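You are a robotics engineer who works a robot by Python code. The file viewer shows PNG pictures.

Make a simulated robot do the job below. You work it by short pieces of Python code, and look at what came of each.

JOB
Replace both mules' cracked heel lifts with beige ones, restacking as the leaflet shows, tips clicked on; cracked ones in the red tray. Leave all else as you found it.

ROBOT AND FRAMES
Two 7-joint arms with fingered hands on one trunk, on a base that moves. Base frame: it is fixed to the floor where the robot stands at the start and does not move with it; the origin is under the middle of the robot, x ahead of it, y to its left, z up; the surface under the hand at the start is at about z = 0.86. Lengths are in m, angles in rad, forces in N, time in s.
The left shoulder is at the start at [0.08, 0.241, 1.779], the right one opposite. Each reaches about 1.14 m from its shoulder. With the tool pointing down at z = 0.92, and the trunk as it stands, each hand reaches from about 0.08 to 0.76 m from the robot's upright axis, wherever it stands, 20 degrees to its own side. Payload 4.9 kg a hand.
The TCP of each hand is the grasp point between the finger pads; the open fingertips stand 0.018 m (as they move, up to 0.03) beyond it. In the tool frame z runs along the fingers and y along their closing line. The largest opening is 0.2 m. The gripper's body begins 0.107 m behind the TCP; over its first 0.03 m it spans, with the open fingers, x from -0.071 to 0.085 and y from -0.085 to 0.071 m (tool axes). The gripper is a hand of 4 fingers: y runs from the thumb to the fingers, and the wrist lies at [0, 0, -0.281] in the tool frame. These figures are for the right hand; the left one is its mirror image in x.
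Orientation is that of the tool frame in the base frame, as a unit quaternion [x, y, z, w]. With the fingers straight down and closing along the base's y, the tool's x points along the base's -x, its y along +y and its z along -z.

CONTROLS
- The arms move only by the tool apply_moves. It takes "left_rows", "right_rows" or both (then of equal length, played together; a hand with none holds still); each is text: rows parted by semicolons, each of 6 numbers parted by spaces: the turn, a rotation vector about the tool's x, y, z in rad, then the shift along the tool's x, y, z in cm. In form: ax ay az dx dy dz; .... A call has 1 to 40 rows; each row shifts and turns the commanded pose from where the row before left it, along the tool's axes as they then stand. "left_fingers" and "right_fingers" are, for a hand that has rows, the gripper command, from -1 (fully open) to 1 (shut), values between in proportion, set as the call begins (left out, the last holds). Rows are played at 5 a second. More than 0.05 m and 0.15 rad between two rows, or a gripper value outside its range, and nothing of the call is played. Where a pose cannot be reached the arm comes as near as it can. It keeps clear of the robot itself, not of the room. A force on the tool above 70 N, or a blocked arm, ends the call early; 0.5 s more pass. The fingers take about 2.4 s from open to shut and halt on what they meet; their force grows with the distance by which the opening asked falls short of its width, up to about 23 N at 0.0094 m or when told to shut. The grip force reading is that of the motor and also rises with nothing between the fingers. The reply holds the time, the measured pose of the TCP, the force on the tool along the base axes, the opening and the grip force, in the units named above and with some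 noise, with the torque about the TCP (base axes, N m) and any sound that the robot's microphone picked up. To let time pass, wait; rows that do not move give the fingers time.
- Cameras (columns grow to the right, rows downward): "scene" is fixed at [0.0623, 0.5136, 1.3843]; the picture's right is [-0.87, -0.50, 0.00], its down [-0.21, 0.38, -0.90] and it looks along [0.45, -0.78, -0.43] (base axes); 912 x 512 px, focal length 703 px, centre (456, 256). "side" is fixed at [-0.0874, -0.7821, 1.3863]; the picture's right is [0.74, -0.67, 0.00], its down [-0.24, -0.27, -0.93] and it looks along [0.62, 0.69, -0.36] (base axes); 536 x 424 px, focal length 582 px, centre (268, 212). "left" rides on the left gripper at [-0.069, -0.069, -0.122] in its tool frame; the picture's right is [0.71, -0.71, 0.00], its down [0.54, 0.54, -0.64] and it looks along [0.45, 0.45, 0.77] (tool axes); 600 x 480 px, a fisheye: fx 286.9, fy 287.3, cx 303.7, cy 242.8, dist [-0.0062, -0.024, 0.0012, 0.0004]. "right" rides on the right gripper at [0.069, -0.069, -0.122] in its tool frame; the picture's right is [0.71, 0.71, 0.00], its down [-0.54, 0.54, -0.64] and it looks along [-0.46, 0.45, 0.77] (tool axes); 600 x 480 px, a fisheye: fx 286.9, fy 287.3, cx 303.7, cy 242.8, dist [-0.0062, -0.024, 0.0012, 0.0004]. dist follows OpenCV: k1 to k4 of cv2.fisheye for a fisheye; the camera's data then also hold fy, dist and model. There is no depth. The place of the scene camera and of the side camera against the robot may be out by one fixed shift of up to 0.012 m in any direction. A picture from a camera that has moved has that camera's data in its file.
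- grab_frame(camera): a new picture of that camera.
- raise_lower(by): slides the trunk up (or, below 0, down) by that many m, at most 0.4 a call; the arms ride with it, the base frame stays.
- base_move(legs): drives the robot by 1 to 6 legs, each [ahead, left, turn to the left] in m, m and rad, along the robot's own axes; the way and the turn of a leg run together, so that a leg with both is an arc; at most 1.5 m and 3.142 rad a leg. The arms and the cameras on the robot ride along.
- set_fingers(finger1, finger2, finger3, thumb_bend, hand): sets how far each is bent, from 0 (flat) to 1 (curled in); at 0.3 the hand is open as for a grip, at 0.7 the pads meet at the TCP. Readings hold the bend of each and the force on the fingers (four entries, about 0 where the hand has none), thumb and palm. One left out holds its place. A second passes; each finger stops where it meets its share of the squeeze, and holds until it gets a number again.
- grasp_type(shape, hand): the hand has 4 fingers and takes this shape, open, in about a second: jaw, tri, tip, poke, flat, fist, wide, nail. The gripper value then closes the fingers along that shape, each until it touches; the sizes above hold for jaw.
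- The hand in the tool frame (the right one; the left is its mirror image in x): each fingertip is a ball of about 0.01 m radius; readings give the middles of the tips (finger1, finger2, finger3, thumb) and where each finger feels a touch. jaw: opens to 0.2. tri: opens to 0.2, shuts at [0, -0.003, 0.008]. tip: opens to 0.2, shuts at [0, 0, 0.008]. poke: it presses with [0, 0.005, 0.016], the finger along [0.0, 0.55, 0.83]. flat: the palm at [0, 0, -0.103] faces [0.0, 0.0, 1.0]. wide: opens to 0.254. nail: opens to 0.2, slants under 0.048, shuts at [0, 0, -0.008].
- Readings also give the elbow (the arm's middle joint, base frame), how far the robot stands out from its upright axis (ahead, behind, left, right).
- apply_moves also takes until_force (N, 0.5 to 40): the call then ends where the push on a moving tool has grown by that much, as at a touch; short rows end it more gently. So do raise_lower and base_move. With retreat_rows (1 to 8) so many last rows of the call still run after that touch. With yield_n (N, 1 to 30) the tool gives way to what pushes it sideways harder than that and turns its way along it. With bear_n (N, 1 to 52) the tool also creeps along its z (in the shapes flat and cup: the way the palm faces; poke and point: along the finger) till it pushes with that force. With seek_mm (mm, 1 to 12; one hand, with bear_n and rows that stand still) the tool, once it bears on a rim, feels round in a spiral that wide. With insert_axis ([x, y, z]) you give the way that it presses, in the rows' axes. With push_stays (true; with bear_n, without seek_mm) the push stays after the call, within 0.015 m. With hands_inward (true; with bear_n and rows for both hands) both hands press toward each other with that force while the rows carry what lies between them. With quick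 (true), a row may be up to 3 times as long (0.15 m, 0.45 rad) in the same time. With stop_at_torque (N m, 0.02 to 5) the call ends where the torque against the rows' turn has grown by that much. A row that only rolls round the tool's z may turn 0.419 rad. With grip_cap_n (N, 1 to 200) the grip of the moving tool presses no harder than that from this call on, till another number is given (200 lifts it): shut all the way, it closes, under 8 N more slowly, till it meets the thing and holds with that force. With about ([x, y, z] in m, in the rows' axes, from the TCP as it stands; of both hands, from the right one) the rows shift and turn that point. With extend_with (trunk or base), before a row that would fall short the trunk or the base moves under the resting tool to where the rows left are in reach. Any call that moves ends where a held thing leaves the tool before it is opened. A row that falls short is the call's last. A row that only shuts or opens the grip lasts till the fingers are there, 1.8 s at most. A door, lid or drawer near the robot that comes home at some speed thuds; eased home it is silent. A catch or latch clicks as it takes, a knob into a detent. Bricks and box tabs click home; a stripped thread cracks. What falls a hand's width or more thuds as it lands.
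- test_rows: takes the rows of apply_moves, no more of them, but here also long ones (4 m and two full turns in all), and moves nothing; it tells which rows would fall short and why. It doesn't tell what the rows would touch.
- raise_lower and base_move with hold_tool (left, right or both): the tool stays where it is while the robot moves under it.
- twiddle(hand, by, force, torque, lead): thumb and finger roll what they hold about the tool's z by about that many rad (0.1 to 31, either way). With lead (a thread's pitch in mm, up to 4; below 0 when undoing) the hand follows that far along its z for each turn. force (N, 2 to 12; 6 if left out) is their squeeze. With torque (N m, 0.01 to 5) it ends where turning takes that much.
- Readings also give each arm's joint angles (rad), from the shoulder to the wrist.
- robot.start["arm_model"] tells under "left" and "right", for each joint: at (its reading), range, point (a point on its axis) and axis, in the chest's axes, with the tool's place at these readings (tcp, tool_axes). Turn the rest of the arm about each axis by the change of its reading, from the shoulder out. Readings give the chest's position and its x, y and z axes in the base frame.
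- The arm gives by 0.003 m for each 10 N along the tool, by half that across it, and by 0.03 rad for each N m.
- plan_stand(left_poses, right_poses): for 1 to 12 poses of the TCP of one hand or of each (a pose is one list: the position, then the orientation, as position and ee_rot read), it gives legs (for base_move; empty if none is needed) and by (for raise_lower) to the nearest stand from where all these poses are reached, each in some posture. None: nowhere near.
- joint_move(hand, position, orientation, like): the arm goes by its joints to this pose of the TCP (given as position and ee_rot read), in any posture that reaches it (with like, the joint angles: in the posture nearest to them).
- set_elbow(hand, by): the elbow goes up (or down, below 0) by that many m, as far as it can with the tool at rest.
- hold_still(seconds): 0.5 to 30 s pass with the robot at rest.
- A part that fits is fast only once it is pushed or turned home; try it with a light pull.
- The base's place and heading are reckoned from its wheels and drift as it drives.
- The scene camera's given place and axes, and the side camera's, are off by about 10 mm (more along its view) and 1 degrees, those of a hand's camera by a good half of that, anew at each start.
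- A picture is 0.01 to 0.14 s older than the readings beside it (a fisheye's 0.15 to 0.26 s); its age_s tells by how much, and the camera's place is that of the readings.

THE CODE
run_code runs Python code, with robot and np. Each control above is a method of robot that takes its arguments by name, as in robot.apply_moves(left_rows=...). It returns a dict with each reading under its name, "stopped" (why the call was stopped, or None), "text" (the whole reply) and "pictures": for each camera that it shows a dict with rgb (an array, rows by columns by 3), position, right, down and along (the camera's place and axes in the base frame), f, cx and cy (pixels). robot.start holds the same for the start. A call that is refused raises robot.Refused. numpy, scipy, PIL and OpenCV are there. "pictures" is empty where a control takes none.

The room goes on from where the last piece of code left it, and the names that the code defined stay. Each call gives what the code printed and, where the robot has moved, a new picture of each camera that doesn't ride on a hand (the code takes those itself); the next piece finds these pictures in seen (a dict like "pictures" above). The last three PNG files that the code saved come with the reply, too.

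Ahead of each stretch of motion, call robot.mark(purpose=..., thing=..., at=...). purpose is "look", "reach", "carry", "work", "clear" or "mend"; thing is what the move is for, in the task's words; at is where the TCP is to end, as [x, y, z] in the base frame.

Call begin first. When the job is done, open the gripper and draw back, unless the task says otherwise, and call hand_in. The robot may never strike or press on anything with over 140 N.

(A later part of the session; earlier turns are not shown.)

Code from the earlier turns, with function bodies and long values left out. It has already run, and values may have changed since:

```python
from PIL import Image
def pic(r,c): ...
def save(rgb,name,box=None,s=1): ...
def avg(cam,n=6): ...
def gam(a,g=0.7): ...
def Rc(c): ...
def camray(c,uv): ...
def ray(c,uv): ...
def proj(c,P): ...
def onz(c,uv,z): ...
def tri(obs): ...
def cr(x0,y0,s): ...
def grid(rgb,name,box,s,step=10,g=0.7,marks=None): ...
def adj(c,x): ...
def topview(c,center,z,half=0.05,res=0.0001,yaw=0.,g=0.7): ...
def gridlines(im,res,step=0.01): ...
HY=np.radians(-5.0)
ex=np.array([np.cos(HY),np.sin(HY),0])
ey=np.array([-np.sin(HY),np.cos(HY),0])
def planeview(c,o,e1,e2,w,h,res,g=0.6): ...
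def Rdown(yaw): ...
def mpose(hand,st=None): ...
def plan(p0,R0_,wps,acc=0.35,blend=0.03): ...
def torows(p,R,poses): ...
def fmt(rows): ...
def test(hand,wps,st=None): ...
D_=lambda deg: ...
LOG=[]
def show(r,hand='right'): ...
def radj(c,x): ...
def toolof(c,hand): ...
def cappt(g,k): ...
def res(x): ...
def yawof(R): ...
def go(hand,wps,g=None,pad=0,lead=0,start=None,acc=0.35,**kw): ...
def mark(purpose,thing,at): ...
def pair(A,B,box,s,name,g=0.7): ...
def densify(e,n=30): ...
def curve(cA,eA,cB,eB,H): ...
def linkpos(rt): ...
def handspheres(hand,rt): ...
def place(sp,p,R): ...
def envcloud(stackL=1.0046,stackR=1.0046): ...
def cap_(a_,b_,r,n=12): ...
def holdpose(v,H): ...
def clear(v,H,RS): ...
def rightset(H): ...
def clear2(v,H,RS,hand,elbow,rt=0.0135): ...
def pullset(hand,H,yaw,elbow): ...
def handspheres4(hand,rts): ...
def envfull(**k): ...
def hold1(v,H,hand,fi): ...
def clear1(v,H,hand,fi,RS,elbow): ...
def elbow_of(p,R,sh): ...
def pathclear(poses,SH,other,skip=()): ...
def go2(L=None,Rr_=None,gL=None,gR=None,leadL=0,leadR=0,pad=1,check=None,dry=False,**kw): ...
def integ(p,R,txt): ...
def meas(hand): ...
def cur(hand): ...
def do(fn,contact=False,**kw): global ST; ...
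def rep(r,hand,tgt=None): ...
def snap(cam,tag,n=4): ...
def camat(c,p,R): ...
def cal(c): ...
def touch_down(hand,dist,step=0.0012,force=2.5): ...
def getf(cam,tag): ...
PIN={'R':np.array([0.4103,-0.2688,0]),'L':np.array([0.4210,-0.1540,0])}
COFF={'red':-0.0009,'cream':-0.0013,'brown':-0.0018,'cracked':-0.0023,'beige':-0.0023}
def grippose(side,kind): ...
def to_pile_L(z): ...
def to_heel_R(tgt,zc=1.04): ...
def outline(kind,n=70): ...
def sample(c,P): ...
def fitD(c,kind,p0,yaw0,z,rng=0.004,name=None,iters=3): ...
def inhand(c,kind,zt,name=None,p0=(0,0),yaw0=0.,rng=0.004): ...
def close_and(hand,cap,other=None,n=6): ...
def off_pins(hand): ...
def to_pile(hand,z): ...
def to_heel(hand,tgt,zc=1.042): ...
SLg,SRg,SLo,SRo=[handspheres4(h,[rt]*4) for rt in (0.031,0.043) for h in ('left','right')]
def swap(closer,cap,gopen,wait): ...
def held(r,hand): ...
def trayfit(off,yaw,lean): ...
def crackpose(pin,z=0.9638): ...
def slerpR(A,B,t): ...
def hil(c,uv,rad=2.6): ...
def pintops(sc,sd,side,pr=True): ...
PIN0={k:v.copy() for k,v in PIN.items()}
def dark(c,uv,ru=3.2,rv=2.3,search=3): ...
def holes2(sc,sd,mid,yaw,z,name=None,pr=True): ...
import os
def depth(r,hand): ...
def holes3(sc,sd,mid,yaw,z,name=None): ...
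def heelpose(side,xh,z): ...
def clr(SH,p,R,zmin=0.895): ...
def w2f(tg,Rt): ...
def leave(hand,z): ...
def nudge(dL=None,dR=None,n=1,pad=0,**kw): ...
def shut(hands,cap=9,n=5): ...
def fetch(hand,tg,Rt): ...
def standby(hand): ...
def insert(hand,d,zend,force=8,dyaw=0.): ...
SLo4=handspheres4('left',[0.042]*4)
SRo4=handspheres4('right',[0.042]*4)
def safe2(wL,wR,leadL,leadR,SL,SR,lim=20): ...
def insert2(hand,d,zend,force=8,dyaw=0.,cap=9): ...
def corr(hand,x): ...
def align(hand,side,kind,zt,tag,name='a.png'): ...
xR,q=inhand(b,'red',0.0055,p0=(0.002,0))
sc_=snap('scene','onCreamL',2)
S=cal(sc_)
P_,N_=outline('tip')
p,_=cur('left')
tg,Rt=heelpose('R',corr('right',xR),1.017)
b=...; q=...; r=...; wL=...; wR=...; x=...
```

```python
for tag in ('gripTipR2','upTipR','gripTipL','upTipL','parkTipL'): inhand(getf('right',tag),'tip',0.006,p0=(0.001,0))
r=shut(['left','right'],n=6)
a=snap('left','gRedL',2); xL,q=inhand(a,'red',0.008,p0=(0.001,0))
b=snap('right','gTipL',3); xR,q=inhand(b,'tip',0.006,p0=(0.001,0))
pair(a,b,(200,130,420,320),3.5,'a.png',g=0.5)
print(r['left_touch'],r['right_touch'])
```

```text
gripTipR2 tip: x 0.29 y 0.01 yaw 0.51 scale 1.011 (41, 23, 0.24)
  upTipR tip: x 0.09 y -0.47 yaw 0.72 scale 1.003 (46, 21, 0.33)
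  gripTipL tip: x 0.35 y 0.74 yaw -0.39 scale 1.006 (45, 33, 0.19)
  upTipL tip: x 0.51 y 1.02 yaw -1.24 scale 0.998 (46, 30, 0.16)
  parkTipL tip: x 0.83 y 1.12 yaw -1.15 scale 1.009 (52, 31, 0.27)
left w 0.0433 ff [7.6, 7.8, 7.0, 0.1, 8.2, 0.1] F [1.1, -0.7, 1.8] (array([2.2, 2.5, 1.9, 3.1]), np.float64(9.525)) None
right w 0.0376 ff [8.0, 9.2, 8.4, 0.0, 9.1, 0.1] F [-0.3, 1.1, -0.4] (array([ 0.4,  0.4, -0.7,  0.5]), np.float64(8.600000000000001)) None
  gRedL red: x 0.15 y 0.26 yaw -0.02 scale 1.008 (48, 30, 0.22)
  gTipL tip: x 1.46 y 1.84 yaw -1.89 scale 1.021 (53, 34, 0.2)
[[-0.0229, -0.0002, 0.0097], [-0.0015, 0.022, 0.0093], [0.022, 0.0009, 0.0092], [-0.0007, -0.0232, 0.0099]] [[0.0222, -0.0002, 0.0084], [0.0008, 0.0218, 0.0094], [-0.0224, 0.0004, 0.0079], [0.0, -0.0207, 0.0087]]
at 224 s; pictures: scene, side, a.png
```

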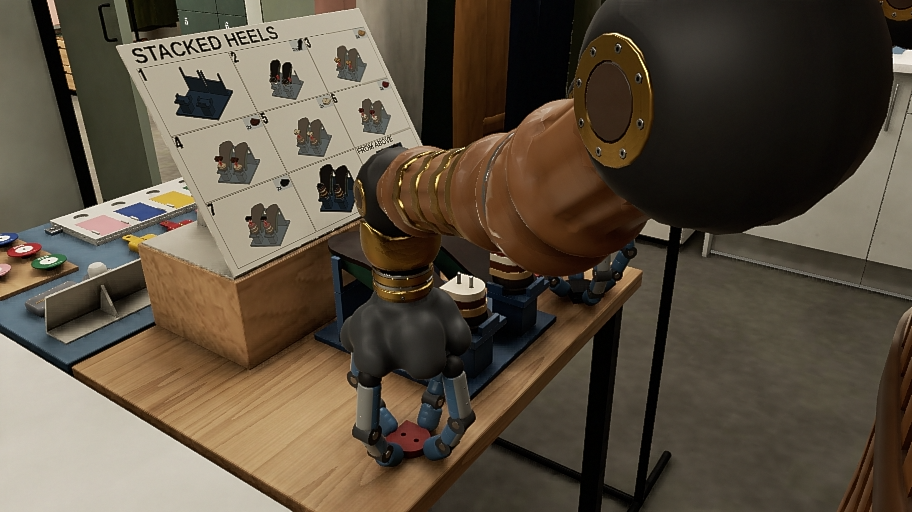

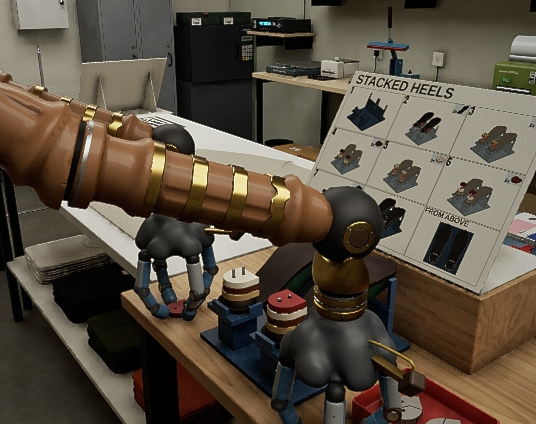

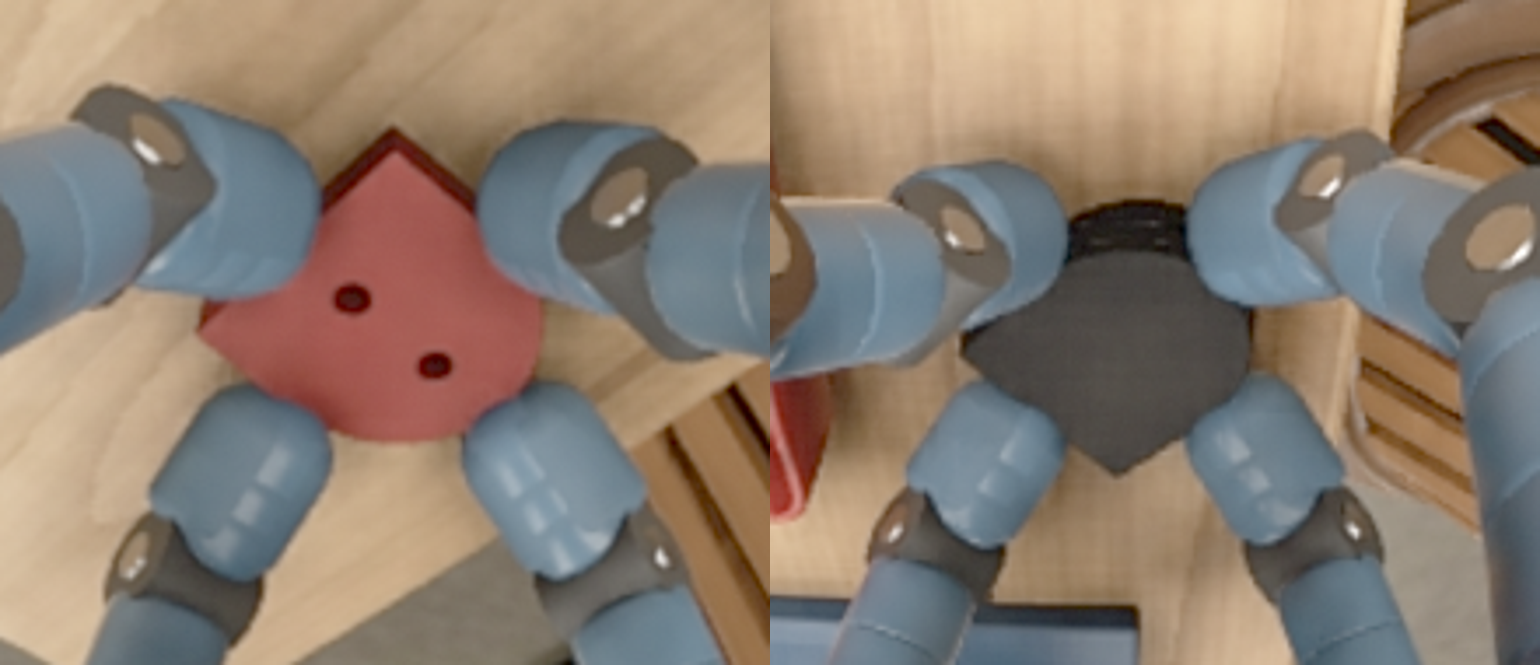

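```python
xl=xL.copy(); xl[3]+=0.007
tg,Rt=heelpose('L',corr('left',xl),1.0225)
pl,Rl=cur('left')
w1=[(pl+[0,0,0.006],None,0.03,0.002),(pl+[0,0,0.028],None,0.07)]
mark('carry','red heel lift',tg)
r=go('left',w1,lead=2,grip_cap_n=3)
d,m=depth(r,'left'); print(d,m,'right ff',r['right_finger forces'])
if len(d)==4 and m<10.6 and not r['stopped'] and min(r['left_finger forces'][i] for i in (0,1,2,4))>1.5:
    r=go('left',[(np.array([0.408,-0.022,1.045]),None,0.22,0.05),(tg+[-0.001,0.012,0.022],Rt,0.2,0.014),(tg,None,0.07)],pad=1); print(depth(r,'left'),r.get('heard'))
    if not r['stopped']: d,mid=align('left','L','red',0.0085,'insRedL')
```

```text
left t 225.3 stop=None est [0.4057 0.0002 0.9063] meas-est [-0.5  0.3 -0.5] err [-0.2  0.1 -0.2] yaw -4.90 tilt [ 0.001  -0.0007]
   F [0.4, 0.3, -1.0] mean None T [-0.02, 0.02, -0.02] w 0.0417 gf 3.0 ff [2.6, 3.0, 2.0, 0.1, 2.7, 0.1]
   tips [[-0.0309, -0.0005, 0.008], [0.0, 0.0292, 0.0087], [0.0305, -0.0005, 0.0078], [-0.0006, -0.0313, 0.0083]] 
   touch [[-0.0231, 0.0, 0.0104], [-0.0013, 0.0219, 0.0106], [0.0234, -0.0008, 0.0101], [-0.0009, -0.0226, 0.0103]]
[2.4 1.9 2.3 2. ] 10.350000000000001 right ff [8.0, 9.4, 8.4, 0.0, 9.1, 0.1]
left t 227.9 stop=None est [ 0.4207 -0.1532  1.0225] meas-est [ 0.1 -0.2 -0. ] err [ 0.1 -0.2 -0. ] yaw -5.78 tilt [-0.001   0.0002]
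   F [-0.5, -0.3, 0.0] mean None T [-0.01, -0.01, 0.01] w 0.0416 gf 3.3 ff [2.5, 2.4, 2.2, 0.1, 2.4, 0.0]
   tips [[-0.0295, 0.0002, 0.0088], [0.0, 0.0292, 0.0087], [0.0305, -0.0005, 0.0078], [-0.0005, -0.0295, 0.0085]] 
   touch [[-0.0228, -0.0003, 0.0101], [0.0007, 0.0221, 0.0105], [0.0231, 0.0002, 0.0102], [-0.0006, -0.0232, 0.0102]]
(array([1.3, 1.8, 2.4, 1.7]), np.float64(10.250000000000002)) None
  insRedL red: x 0.15 y -0.15 yaw 0.45 scale 1.009 (47, 33, 0.12)
  rear [ 0.4135 -0.1532  1.0126] [0.1, 0.1] front(scene) [ 0.431  -0.1546  1.0126] front(both) [ 0.4349 -0.1594  1.0114] [1.9, 1.9] q [0.83 0.63 0.77 0.95]
top z 1.0126 (9.8 under TCP) PIN-mid [-0.88  0.89] by hand cam [0.29 0.18] yaw -5.3
at 228 s; pictures: scene, side, a.png
```

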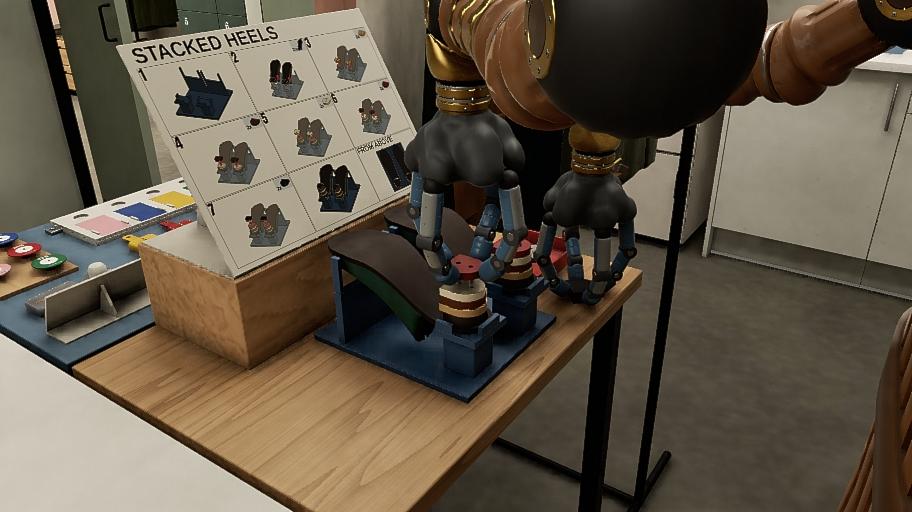

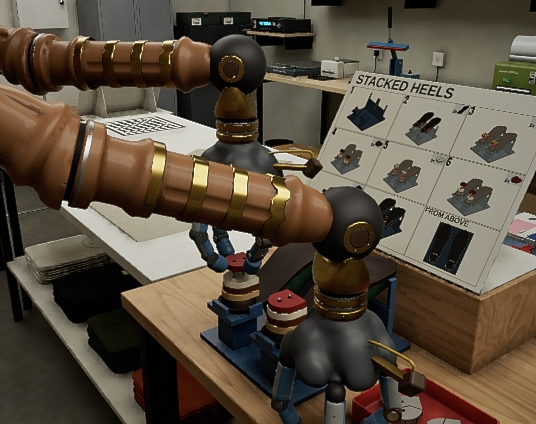

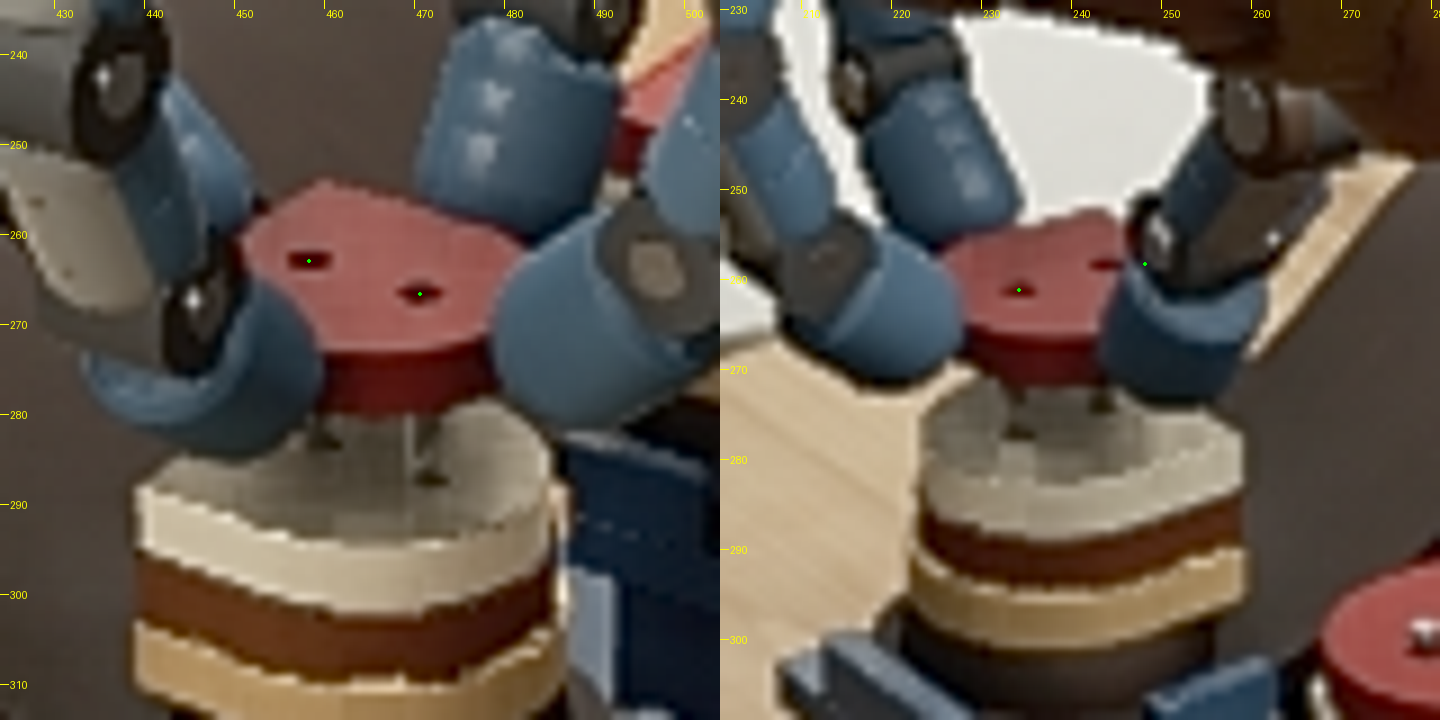

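```python
mark('carry','red heel lift',[0.42,-0.1525,1.0055])
r=insert('left',np.array([-0.0008,0.0007,0]),1.0055,force=7,dyaw=-0.3)
if not r['stopped']:
    p,_=cur('left'); wL=[(np.array([p[0],p[1],1.045]),None,0.11,0.014),(np.array([0.53,0.04,1.13]),None,0.22)]
    mark('clear','red heel lift',wL[-1][0])
    r=go('left',wL,g=0.35,lead=2,pad=1); print(r.get('heard'))
sc_=snap('scene','reds',8); sd=snap('side','reds',8)
for s_ in 'LR': pintops(sc_,sd,s_)
grid(sc_['rgb'],'a.png',(425,225,555,345),7,20); grid(sd['rgb'],'b.png',(205,250,325,355),8,20)
```

```text
left t 229.3 stop=None est [ 0.4202 -0.1523  1.0056] meas-est [0.6 0.3 0.2] err [0.3 0.2 0.1] yaw -5.97 tilt [-0.0012  0.0003]
   F [0.6, -0.2, -0.3] mean None T [0.01, 0.01, 0.02] w 0.042 gf 2.7 ff [2.6, 2.4, 1.9, 0.1, 2.8, 0.1]
   tips [[-0.031, 0.0003, 0.0079], [-0.0003, 0.0304, 0.0084], [0.0305, -0.0005, 0.0078], [-0.0005, -0.0295, 0.0085]] 
   touch [[-0.0234, -0.0004, 0.0097], [-0.0012, 0.0222, 0.0097], [0.0231, 0.0003, 0.0098], [-0.0014, -0.0216, 0.0098]]
(array([1.8, 1.3, 2. , 1.3]), np.float64(9.75)) None
left t 233.2 stop=None est [0.5297 0.0401 1.1296] meas-est [-0.4  0.1 -0.4] err [-0.3  0.1 -0.4] yaw -5.93 tilt [-0.0017  0.0001]
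   F [0.4, -0.6, 0.1] mean None T [0.01, 0.01, -0.01] w 0.0643 gf 0.1 ff [0.1, 0.1, 0.1, 0.0, 0.0, 0.0]
   tips [[-0.0422, 0.0004, 0.0078], [-0.0005, 0.042, 0.0081], [0.0416, -0.0002, 0.0083], [-0.0003, -0.0423, 0.0077]] 
   touch None
None
   L 1 [ 0.4303 -0.1546  0.9989] [np.float64(0.1), np.float64(0.1)] [243, 205] [array([459.01, 273.29]), array([243.46, 266.44])]
   L -1 [ 0.4121 -0.1523  0.9993] [np.float64(0.2), np.float64(0.2)] [201, 166] [array([471.21, 276.93]), array([233.25, 269.34])]
L mid [ 0.4212 -0.1534  0.9991] vs PIN [-0.39 -0.3 ] len 18.3 yaw -7.2
   R 1 [ 0.4196 -0.2697  0.9993] [np.float64(0.1), np.float64(0.1)] [239, 157] [array([508.03, 239.66]), array([289.84, 295.17])]
   R -1 [ 0.4018 -0.2667  0.9988] [np.float64(0.4), np.float64(0.4)] [232, 201] [array([519.5 , 243.83]), array([279.26, 298.51])]
R mid [ 0.4107 -0.2682  0.999 ] vs PIN [-0.7  -0.35] len 18.1 yaw -9.5
at 233 s; pictures: scene, side, a.png, b.png
```

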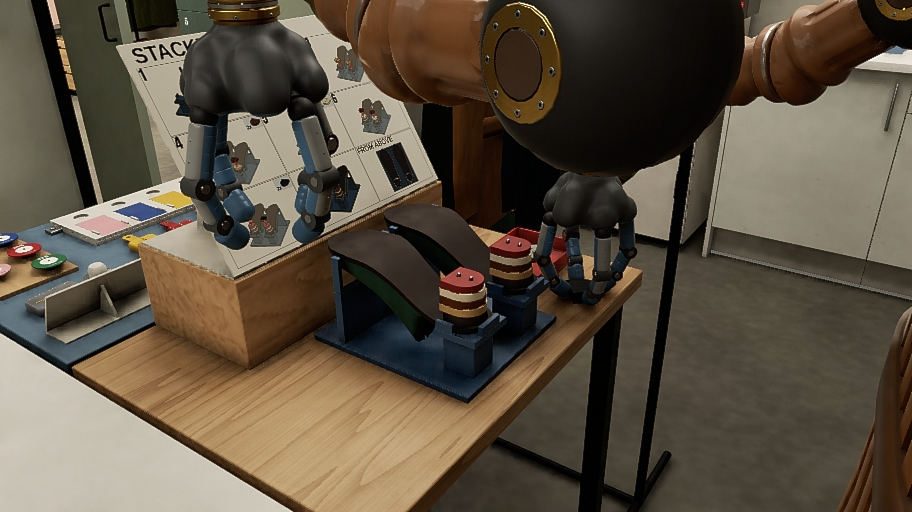

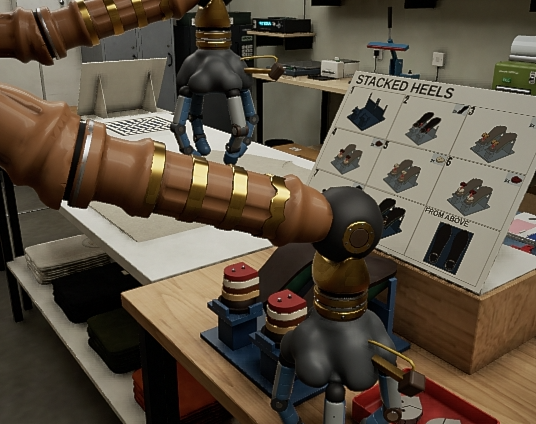

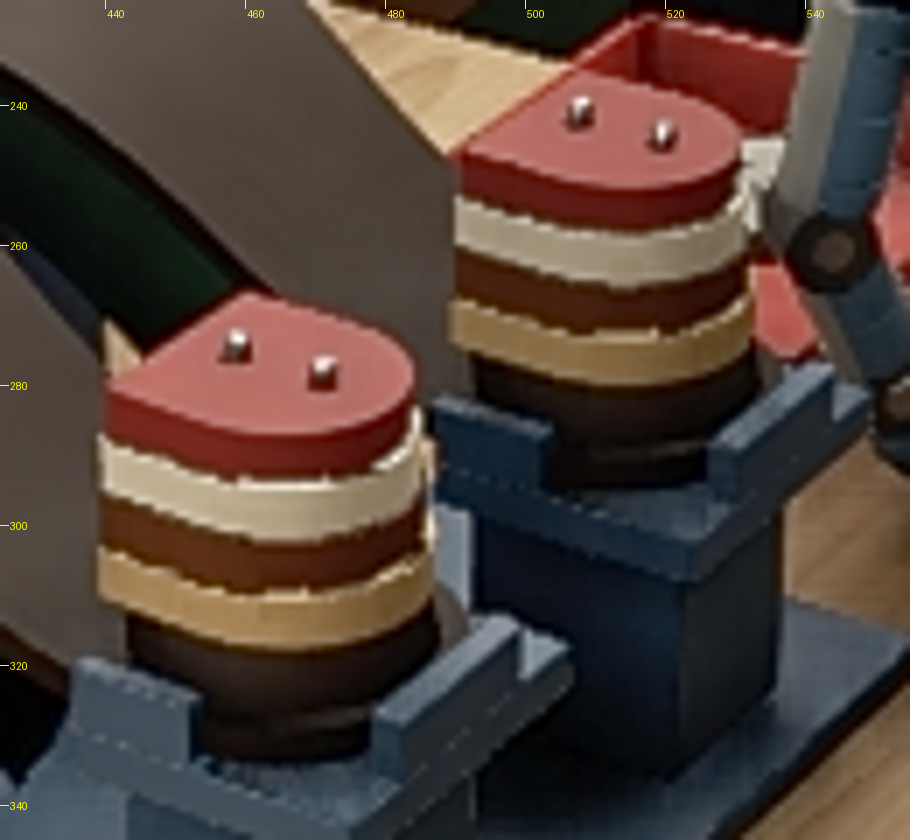

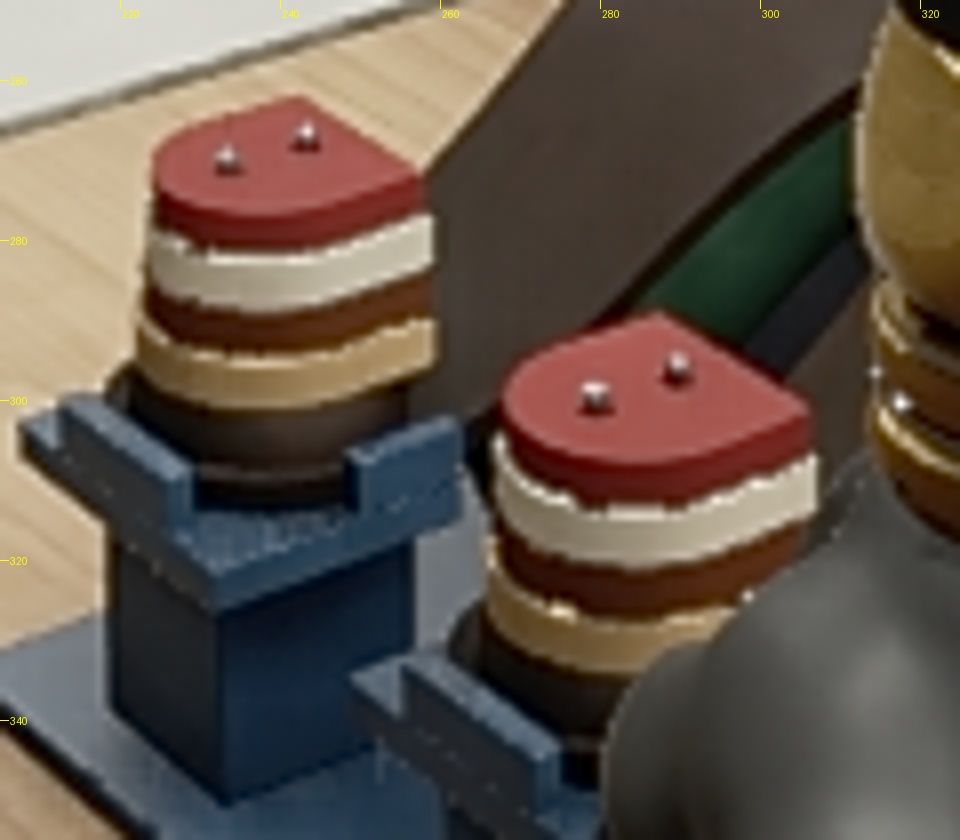

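```python
for tag,side in (('gripTipL','L'),('upTipL','L'),('hoverTipL','L'),('gripTipR2','R'),('upTipR','R')):
    f=getf('right',tag); pe,Re=f['est']['right']
    if 'hover' in tag:
        x,q=fitD(cal(f),'tip',PIN0[side][:2],HY,1.0045); print(tag,x,np.degrees(x[2]),q); continue
    x,q=inhand(f,'tip',0.006,p0=(0.001,0)); y=corr('right',x); m=pe+y[0]*ex+y[1]*ey
    print('     est',pe,'yaw %.1f'%np.degrees(yawof(Re)+x[2]),'tip mid',np.round(m[:2],4),'minus PIN0',np.round(1000*(m-PIN0[side])[:2],2))
for cam in ('scene','side'):
  for tag,side in (('hoverR','L'),('holdR','L'),('hoverTipL','L'),('hoverR','R')):
    try:
        x,q=fitD(cal(getf(cam,tag)),'tip',PIN0[side][:2],HY,1.0045); print(cam,tag,side,np.round(1000*(x[:2]-PIN0[side][:2]),2),round(np.degrees(x[2]),1),round(x[3],3),q)
    except Exception as e: print(cam,tag,side,e)
for cam,c in (('scene',sc_),('side',sd)):
  for side in 'LR':
    x,q=fitD(cal(c),'red',PIN[side][:2],HY,0.995); print(cam,'red now',side,np.round(1000*(x[:2]-PIN[side][:2]),2),round(np.degrees(x[2]),1),round(x[3],3),q)
for kw,r in LOG:
    if r.get('heard'): print(r['clock'],r['heard'],r['right_position'],r['right_wrist_force'])
pair(getf('scene','upTipL'),getf('side','upTipL'),(190,210,520,340),2.3,'a.png')
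```

```text
gripTipL tip: x 0.35 y 0.74 yaw -0.39 scale 1.006 (45, 33, 0.19)
     est [ 0.4213 -0.1553  1.0104] yaw -5.3 tip mid [ 0.4224 -0.1553] minus PIN0 [ 0.82 -2.51]
  upTipL tip: x 0.51 y 1.02 yaw -1.24 scale 0.998 (46, 30, 0.16)
     est [ 0.4211 -0.1554  1.0726] yaw -6.2 tip mid [ 0.4231 -0.1546] minus PIN0 [ 1.46 -1.87]
hoverTipL [ 0.4217 -0.1555 -0.078   0.999 ] -4.4710052284944455 (61, 40, 0.17)
Traceback (most recent call last):
  File "code127", line 2, in <module>
    f=getf('right',tag); pe,Re=f['est']['right']
                               ~^^^^^^^
KeyError: 'est'
at 233 s; pictures: none, as the robot has not moved
```

```python
for cam in ('scene','side'):
  for tag,side in (('hoverR','L'),('holdR','L'),('upTipR','L'),('hoverTipL','L'),('hoverR','R')):
    try:
        x,q=fitD(cal(getf(cam,tag)),'tip',PIN0[side][:2],HY,1.0045); print(cam,tag,side,np.round(1000*(x[:2]-PIN0[side][:2]),2),round(np.degrees(x[2]),1),round(x[3],3),q)
    except Exception as e: print(cam,tag,side,e)
for cam,c in (('scene',sc_),('side',sd)):
  for side in 'LR':
    x,q=fitD(cal(c),'red',PIN[side][:2],HY,0.995); print(cam,'red now',side,np.round(1000*(x[:2]-PIN[side][:2]),2),round(np.degrees(x[2]),1),round(x[3],3),q)
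for tag in ('upTipL','hoverRedL'):
    try: print(tag); pintops(getf('scene',tag),getf('side',tag),'L')
    except Exception as e: print(e)
for kw,r in LOG:
    if r.get('heard'): print(r['clock'],r['heard'],r['right_position'],r['right_wrist_force'])
grid(getf('scene','upTipL')['rgb'],'a.png',(415,195,535,335),6,20)
f=getf('right','upTipL'); grid(f['rgb'],'b.png',(200,80,420,320),3.5,20,g=0.5)
```

```text
scene hoverR L [ 0.18 -1.08] -4.6 1.012 (71, 31, 0.37)
scene holdR L [ 0.11 -1.16] -5.5 1.011 (72, 31, 0.39)
scene upTipR L [ 0.2  -1.11] -4.4 1.013 (68, 34, 0.31)
scene hoverTipL L [-0.11 -1.06] -7.9 1.001 (51, 18, 0.43)
scene hoverR R [-0.81 -0.28] -1.6 1.003 (70, 25, 0.59)
side hoverR L [ 0.05 -2.6 ] -0.7 1.017 (52, 16, 0.46)
side holdR L operands could not be broadcast together with shapes (0,) (2,) 
side upTipR L [-0.56 -1.93] -5.0 1.019 (59, 19, 0.64)
side hoverTipL L [-2.1  -3.07] -0.2 0.935 (54, 18, 0.72)
side hoverR R [-0.6  -1.14] -6.2 1.018 (62, 23, 0.39)
scene red now L [-0.08 -0.14] -5.4 1.016 (71, 40, 0.25)
scene red now R [-0.74  0.35] -9.2 1.017 (72, 21, 0.56)
side red now L [-0.28 -0.55] -6.1 0.991 (72, 24, 0.53)
side red now R [-0.78 -0.57] -5.8 1.018 (70, 35, 0.3)
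upTipL
   L 1 [ 0.4309 -0.1552  0.9991] [np.float64(0.0), np.float64(0.0)] [236, 166] [array([458.84, 272.81]), array([243.97, 266.42])]
   L -1 [ 0.4129 -0.1528  0.9995] [np.float64(0.1), np.float64(0.1)] [243, 154] [array([471.  , 276.63]), array([233.96, 269.07])]
L mid [ 0.4219 -0.154   0.9993] vs PIN [ 0.26 -0.91] len 18.1 yaw -7.5
hoverRedL
   L 1 [ 0.4308 -0.1552  0.999 ] [np.float64(0.0), np.float64(0.0)] [235, 173] [array([458.84, 272.82]), array([243.95, 266.46])]
   L -1 [ 0.4128 -0.1528  0.9996] [np.float64(0.1), np.float64(0.1)] [243, 141] [array([471.03, 276.6 ]), array([233.93, 269.  ])]
L mid [ 0.4218 -0.154   0.9993] vs PIN [ 0.23 -0.89] len 18.2 yaw -7.6
20.1 pop [0.4115, -0.2679, 1.0168] [0.4, 0.7, -0.9]
35.8 pop [0.4203, -0.1549, 1.0178] [-0.7, 1.0, -0.7]
at 233 s; pictures: a.png, b.png
```

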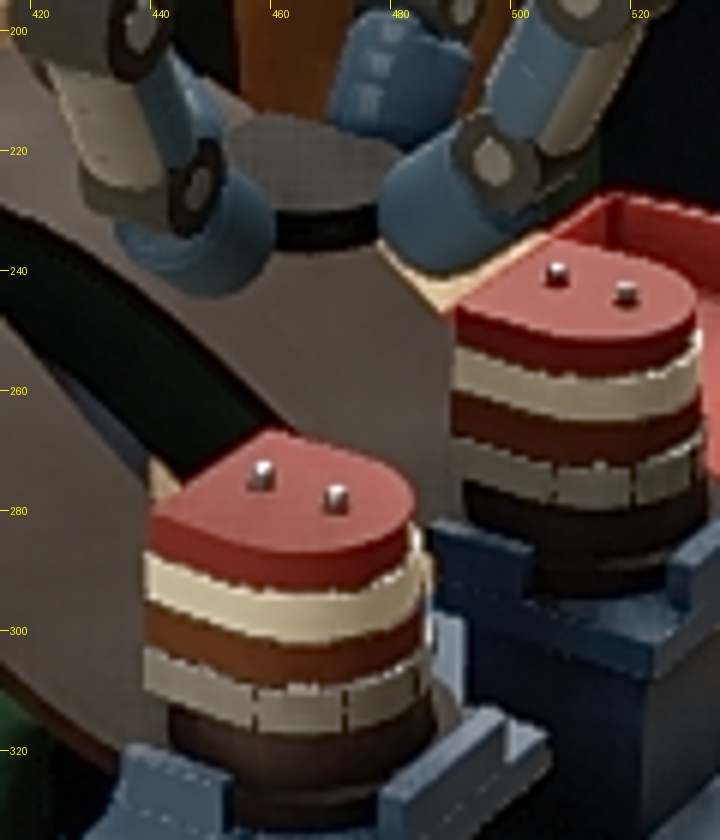

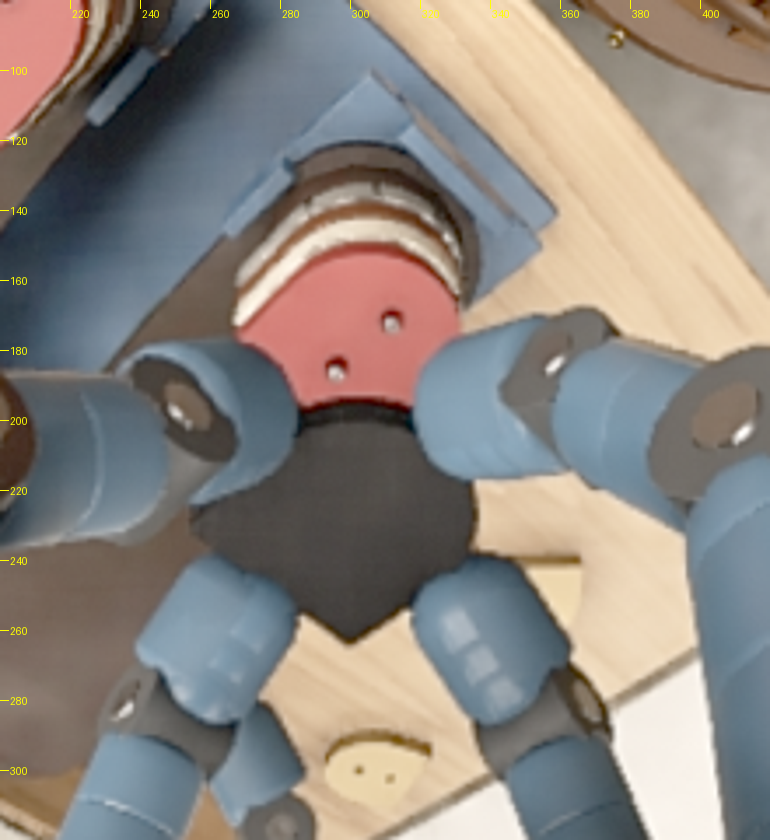

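```python
PIN['L']=np.array([0.4214,-0.1533,0]); PIN['R']=np.array([0.4108,-0.2681,0]); PYAW={'L':-5.7,'R':-6.3}
TB=np.array([-0.0004,0.0005,0,0])
b=snap('right','gTipL2',3); xR,q=inhand(b,'tip',0.006,p0=(0.001,0))
tg,Rt=heelpose('L',corr('right',xR)+TB,1.0175)
p,R=cur('right')
wR=[(p+[0,0,0.02],None,0.06,0.008),(np.array([0.364,-0.392,1.042]),slerpR(R,Rt,0.3),0.22,0.05),(tg+[-0.003,-0.014,0.026],Rt,0.22,0.014),(tg,None,0.07)]
safe2(None,wR,0,0,SLo4,SRg)
mark('carry','heel tip',tg)
r=go2(None,wR,pad=2,check=(SLo4,SRg),grip_cap_n=12); print(depth(r,'right'),r.get('heard'))
def aligntip(side,tag,zt=0.006):
    a=snap('right',tag,4); sc_=snap('scene',tag,5); sd=snap('side',tag,5); pe,Re=cur('right')
    x,q=inhand(a,'tip',zt,p0=(0.001,0)); y=corr('right',x); m0=pe+y[0]*ex+y[1]*ey; zt_=pe[2]-zt+(x[3]-1.006)/8
    print('tip top z %.4f'%zt_,'PIN-tip by hand cam',np.round(1000*(PIN[side]-m0)[:2],2),'yaw %.1f'%np.degrees(yawof(Re)+x[2]))
    ims=[]
    for c in (sc_,sd):
        uv=proj(cal(c),PIN[side]+[0,0,1.005]).astype(int); P_,N_=outline('tip'); yw=np.radians(PYAW[side]); M=np.array([[np.cos(yw),-np.sin(yw)],[np.sin(yw),np.cos(yw)]])
        W=np.c_[PIN[side][:2]+P_@M.T,np.full(len(P_),zt_)]
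        grid(c['rgb'],'tmp.png',(uv[0]-36,uv[1]-30,uv[0]+36,uv[1]+42),10,10,g=0.55,marks=proj(cal(c),W[::2])); ims.append(np.array(Image.open('tmp.png')))
    os.remove('tmp.png'); Image.fromarray(np.hstack(ims)).save('a.png')
    P_,N_=outline('red'); W=np.c_[PIN[side][:2]+P_@M.T,np.full(len(P_),0.995)]
    grid(a['rgb'],'b.png',(230,140,380,290),6,20,g=0.55,marks=proj(cal(a),W[::2]))
    return a,sc_,sd
a,sc_,sd=aligntip('L','insTipL')
```

```text
gTipL2 tip: x 1.08 y 1.97 yaw 0.05 scale 1.003 (53, 27, 0.26)
rows 17 hand-hand [337, 337, 335, 333, 323, 308, 282, 241, 198, 155, 119, 97, 88, 85, 83, 83, 83]
env [(140, 11), (140, 22), (140, 32), (140, 53), (140, 63), (140, 65), (140, 53), (140, 29), (140, 26), (140, 27), (140, 27), (140, 26), (140, 19), (140, 7), (140, 2), (140, 2), (140, 2)]
right t 237.2 stop=None est [ 0.4194 -0.155   1.0174] meas-est [-0.2  0.3 -0.2] err [-0.2  0.2 -0.1] yaw -5.76 tilt [-0.0001 -0.0003]
   F [-0.5, 0.3, 0.3] mean [0.1, 0.19, -0.02] T [0.03, -0.01, -0.02] w 0.0383 gf 12.2 ff [10.5, 12.1, 11.5, 0.0, 11.3, 0.0]
   tips [[0.0283, 0.0009, 0.007], [0.0, 0.0301, 0.0089], [-0.0295, -0.0003, 0.0086], [-0.0002, -0.0276, 0.0078]] 
   touch [[0.0207, 0.0006, 0.0074], [0.0002, 0.0229, 0.0098], [-0.0228, 0.0003, 0.0082], [-0.0001, -0.02, 0.0084]]
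(array([ 0.4,  0.9, -0.4,  0.6]), np.float64(8.45)) None
  insTipL tip: x 1.36 y 2.40 yaw -3.00 scale 1.005 (51, 30, 0.25)
tip top z 1.0112 PIN-tip by hand cam [-0.33 -0.02] yaw -8.8
at 237 s; pictures: scene, side, a.png, b.png
```

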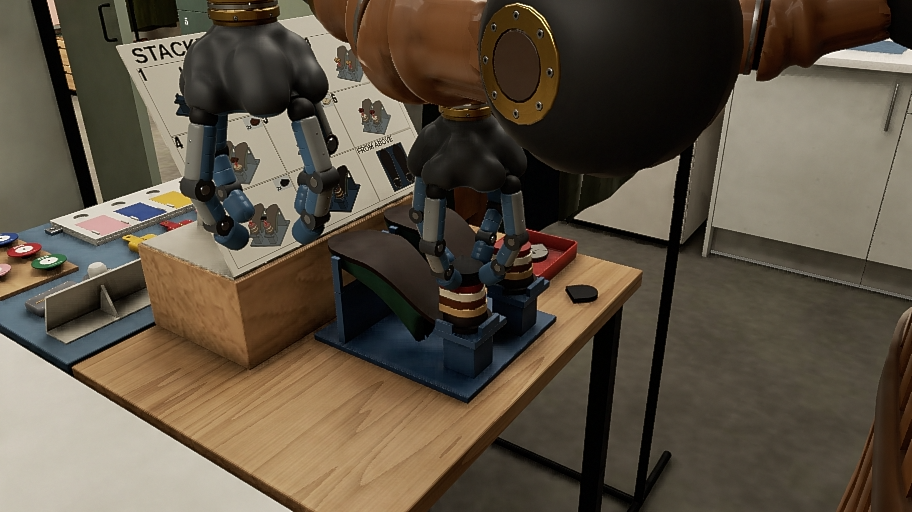

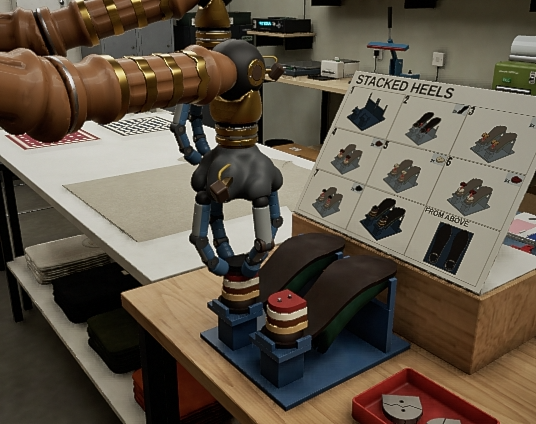

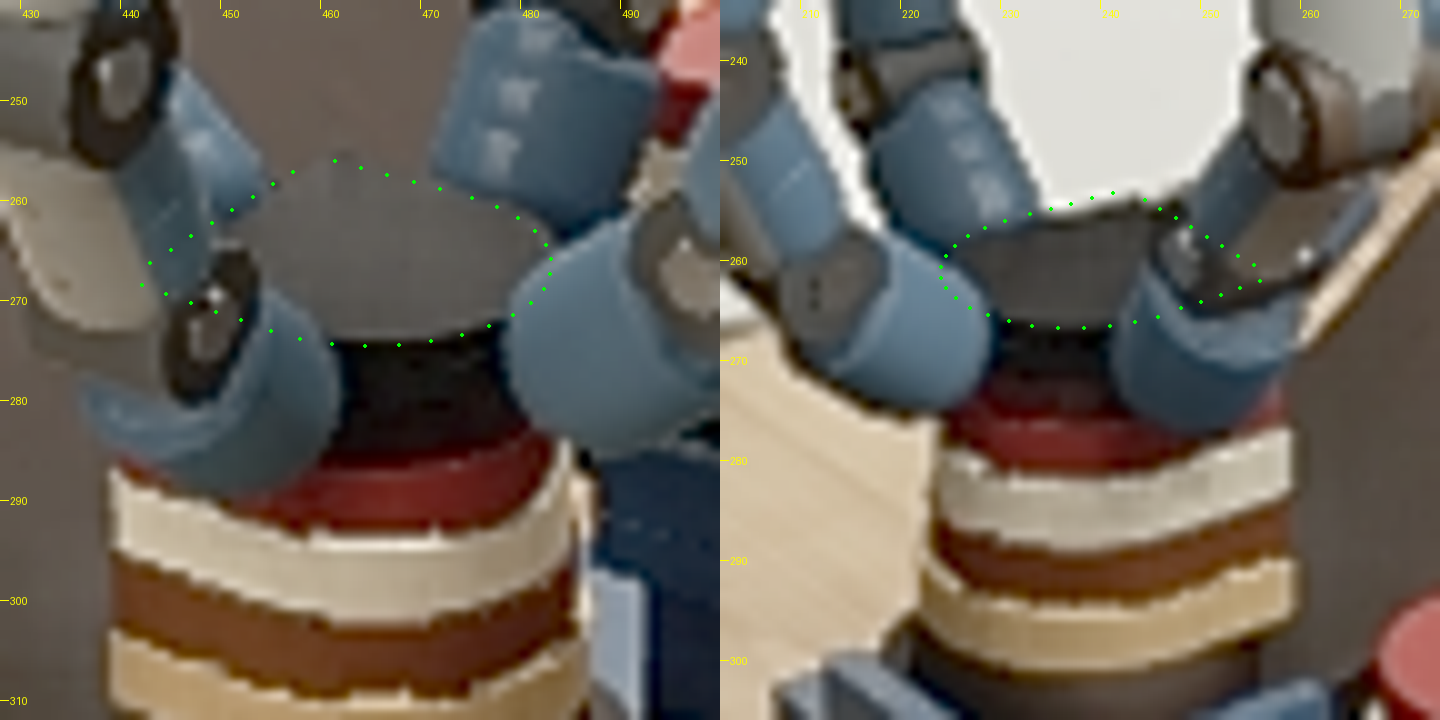

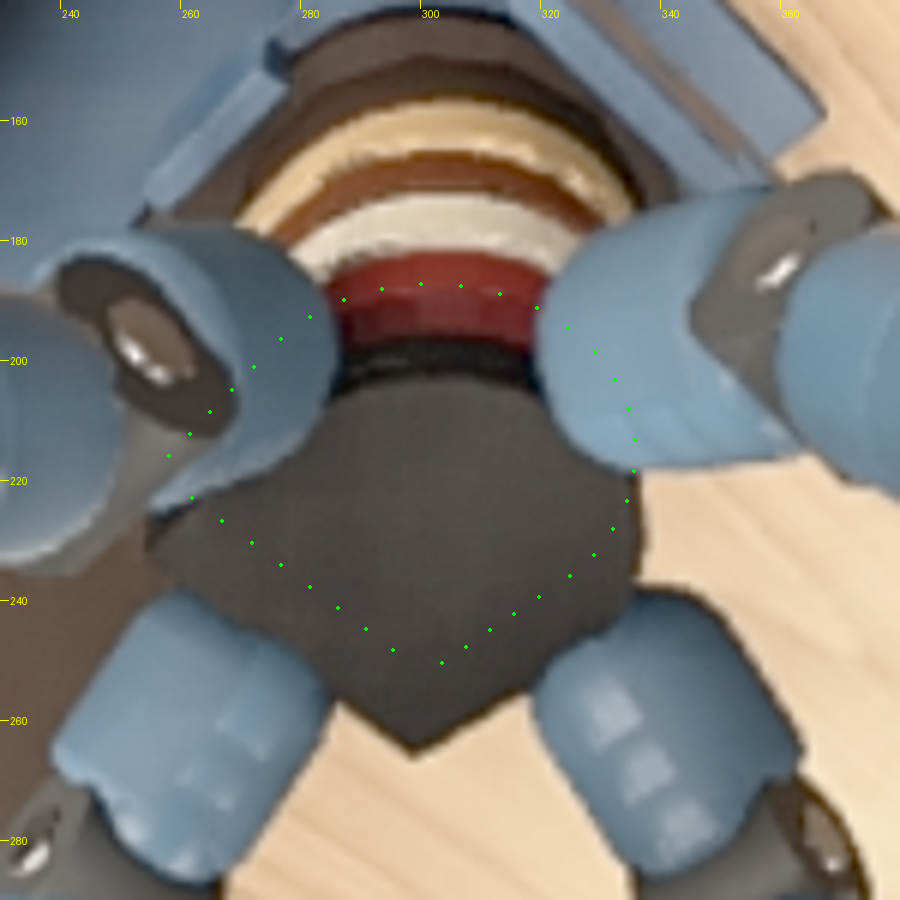

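```python
def tipview(c,zt,name):
    cc=camat(c,np.zeros(3),Rdown(0)); im=gridlines(topview(cc,(0,0),-zt,0.035,0.0001,0.,g=0.45),0.0001); return im
ims=[tipview(getf('right',t),z,None) for t,z in (('gripTipL',0.006),('insTipL',0.006))]
Image.fromarray(np.hstack(ims)).save('a.png')
for p0,y0 in (((0.001,0.002),-0.02),((0.0015,0.0015),0.),((0.001,0.002),-0.05)):
    x,q=inhand(a,'tip',0.006,p0=p0,yaw0=y0,rng=0.002)
x,im=fitD(camat(a,np.zeros(3),Rdown(0)),'tip',(0.001,0.002),-0.02,-0.006,rng=0.002,name='ret'); Image.fromarray(im).save('b.png')
```

```text
insTipL tip: x 1.42 y 2.37 yaw -3.02 scale 1.005 (51, 31, 0.22)
  insTipL tip: x 1.41 y 2.41 yaw -2.95 scale 1.005 (52, 30, 0.22)
  insTipL tip: x 1.36 y 2.38 yaw -2.73 scale 1.006 (51, 30, 0.22)
at 237 s; pictures: a.png, b.png
```

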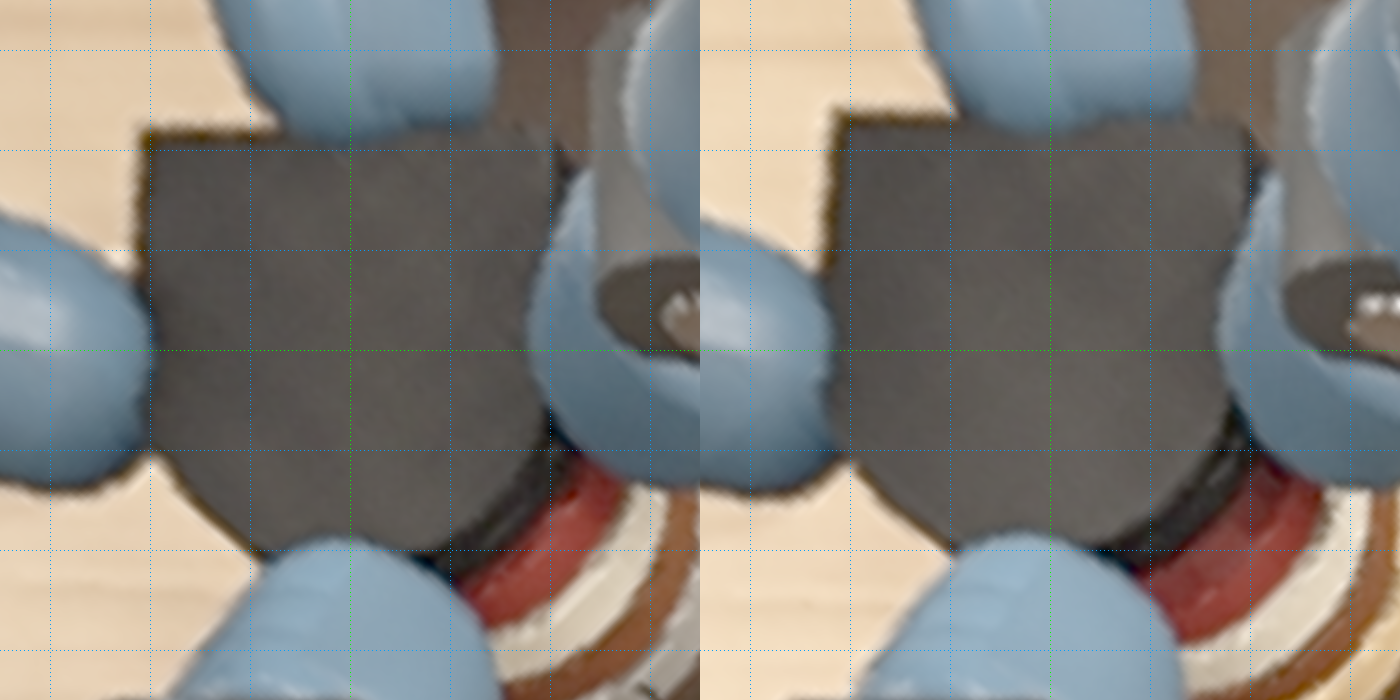

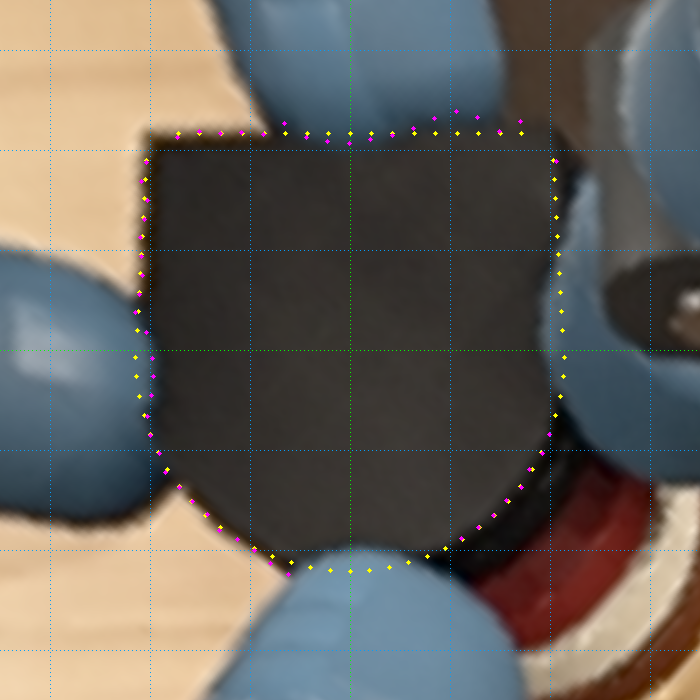

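```python
pe,Re=cur('right'); Rn=Rdown(yawof(Re)+np.radians(1.7))
mark('carry','heel tip',[pe[0],pe[1],1.0104])
r=go('right',[(pe+[0,-0.0002,-0.0012],Rn,0.02,0.0005),(np.array([pe[0],pe[1]-0.0002,1.008]),None,0.008)],until_force=6,grip_cap_n=16)
print(depth(r,'right'),r.get('heard'))
a=snap('right','onTipL',2); inhand(a,'tip',0.006,p0=(0.001,0.002))
sc_=snap('scene','onTipL',3); sd=snap('side','onTipL',3)
grid(sc_['rgb'],'a.png',(428,240,500,312),10,10,g=0.55); grid(sd['rgb'],'b.png',(202,234,274,306),10,10,g=0.55)
```

```text
right t 239.0 stop=stopped in row 6 (right hand): the force on the tool changed by as much as was asked; the commanded pose now lies on the row's line, as far along as the tool got est [ 0.4191 -0.1553  1.0138] meas-est [-0.5 -0.3  0. ] err [-0.2 -0.1  5.8] yaw -4.07 tilt [-0.0006 -0.0001]
   F [0.3, 0.0, 0.8] mean None T [0.05, -0.03, 0.0] w 0.0377 gf 15.9 ff [13.6, 16.7, 15.0, 0.0, 15.0, 0.0]
   tips [[0.0279, -0.0003, 0.0073], [0.0019, 0.0294, 0.0081], [-0.0291, -0.0002, 0.0088], [-0.0002, -0.0276, 0.0078]] 
   touch [[0.0227, 0.001, 0.0075], [-0.0008, 0.0217, 0.008], [-0.0236, -0.0003, 0.0086], [0.0008, -0.021, 0.0084]]
(array([ 0.2, -0.1, -0.2,  0.6]), np.float64(8.125)) None
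  onTipL tip: x 1.37 y 1.91 yaw -1.79 scale 1.017 (49, 29, 0.16)
at 239 s; pictures: scene, side, a.png, b.png
```

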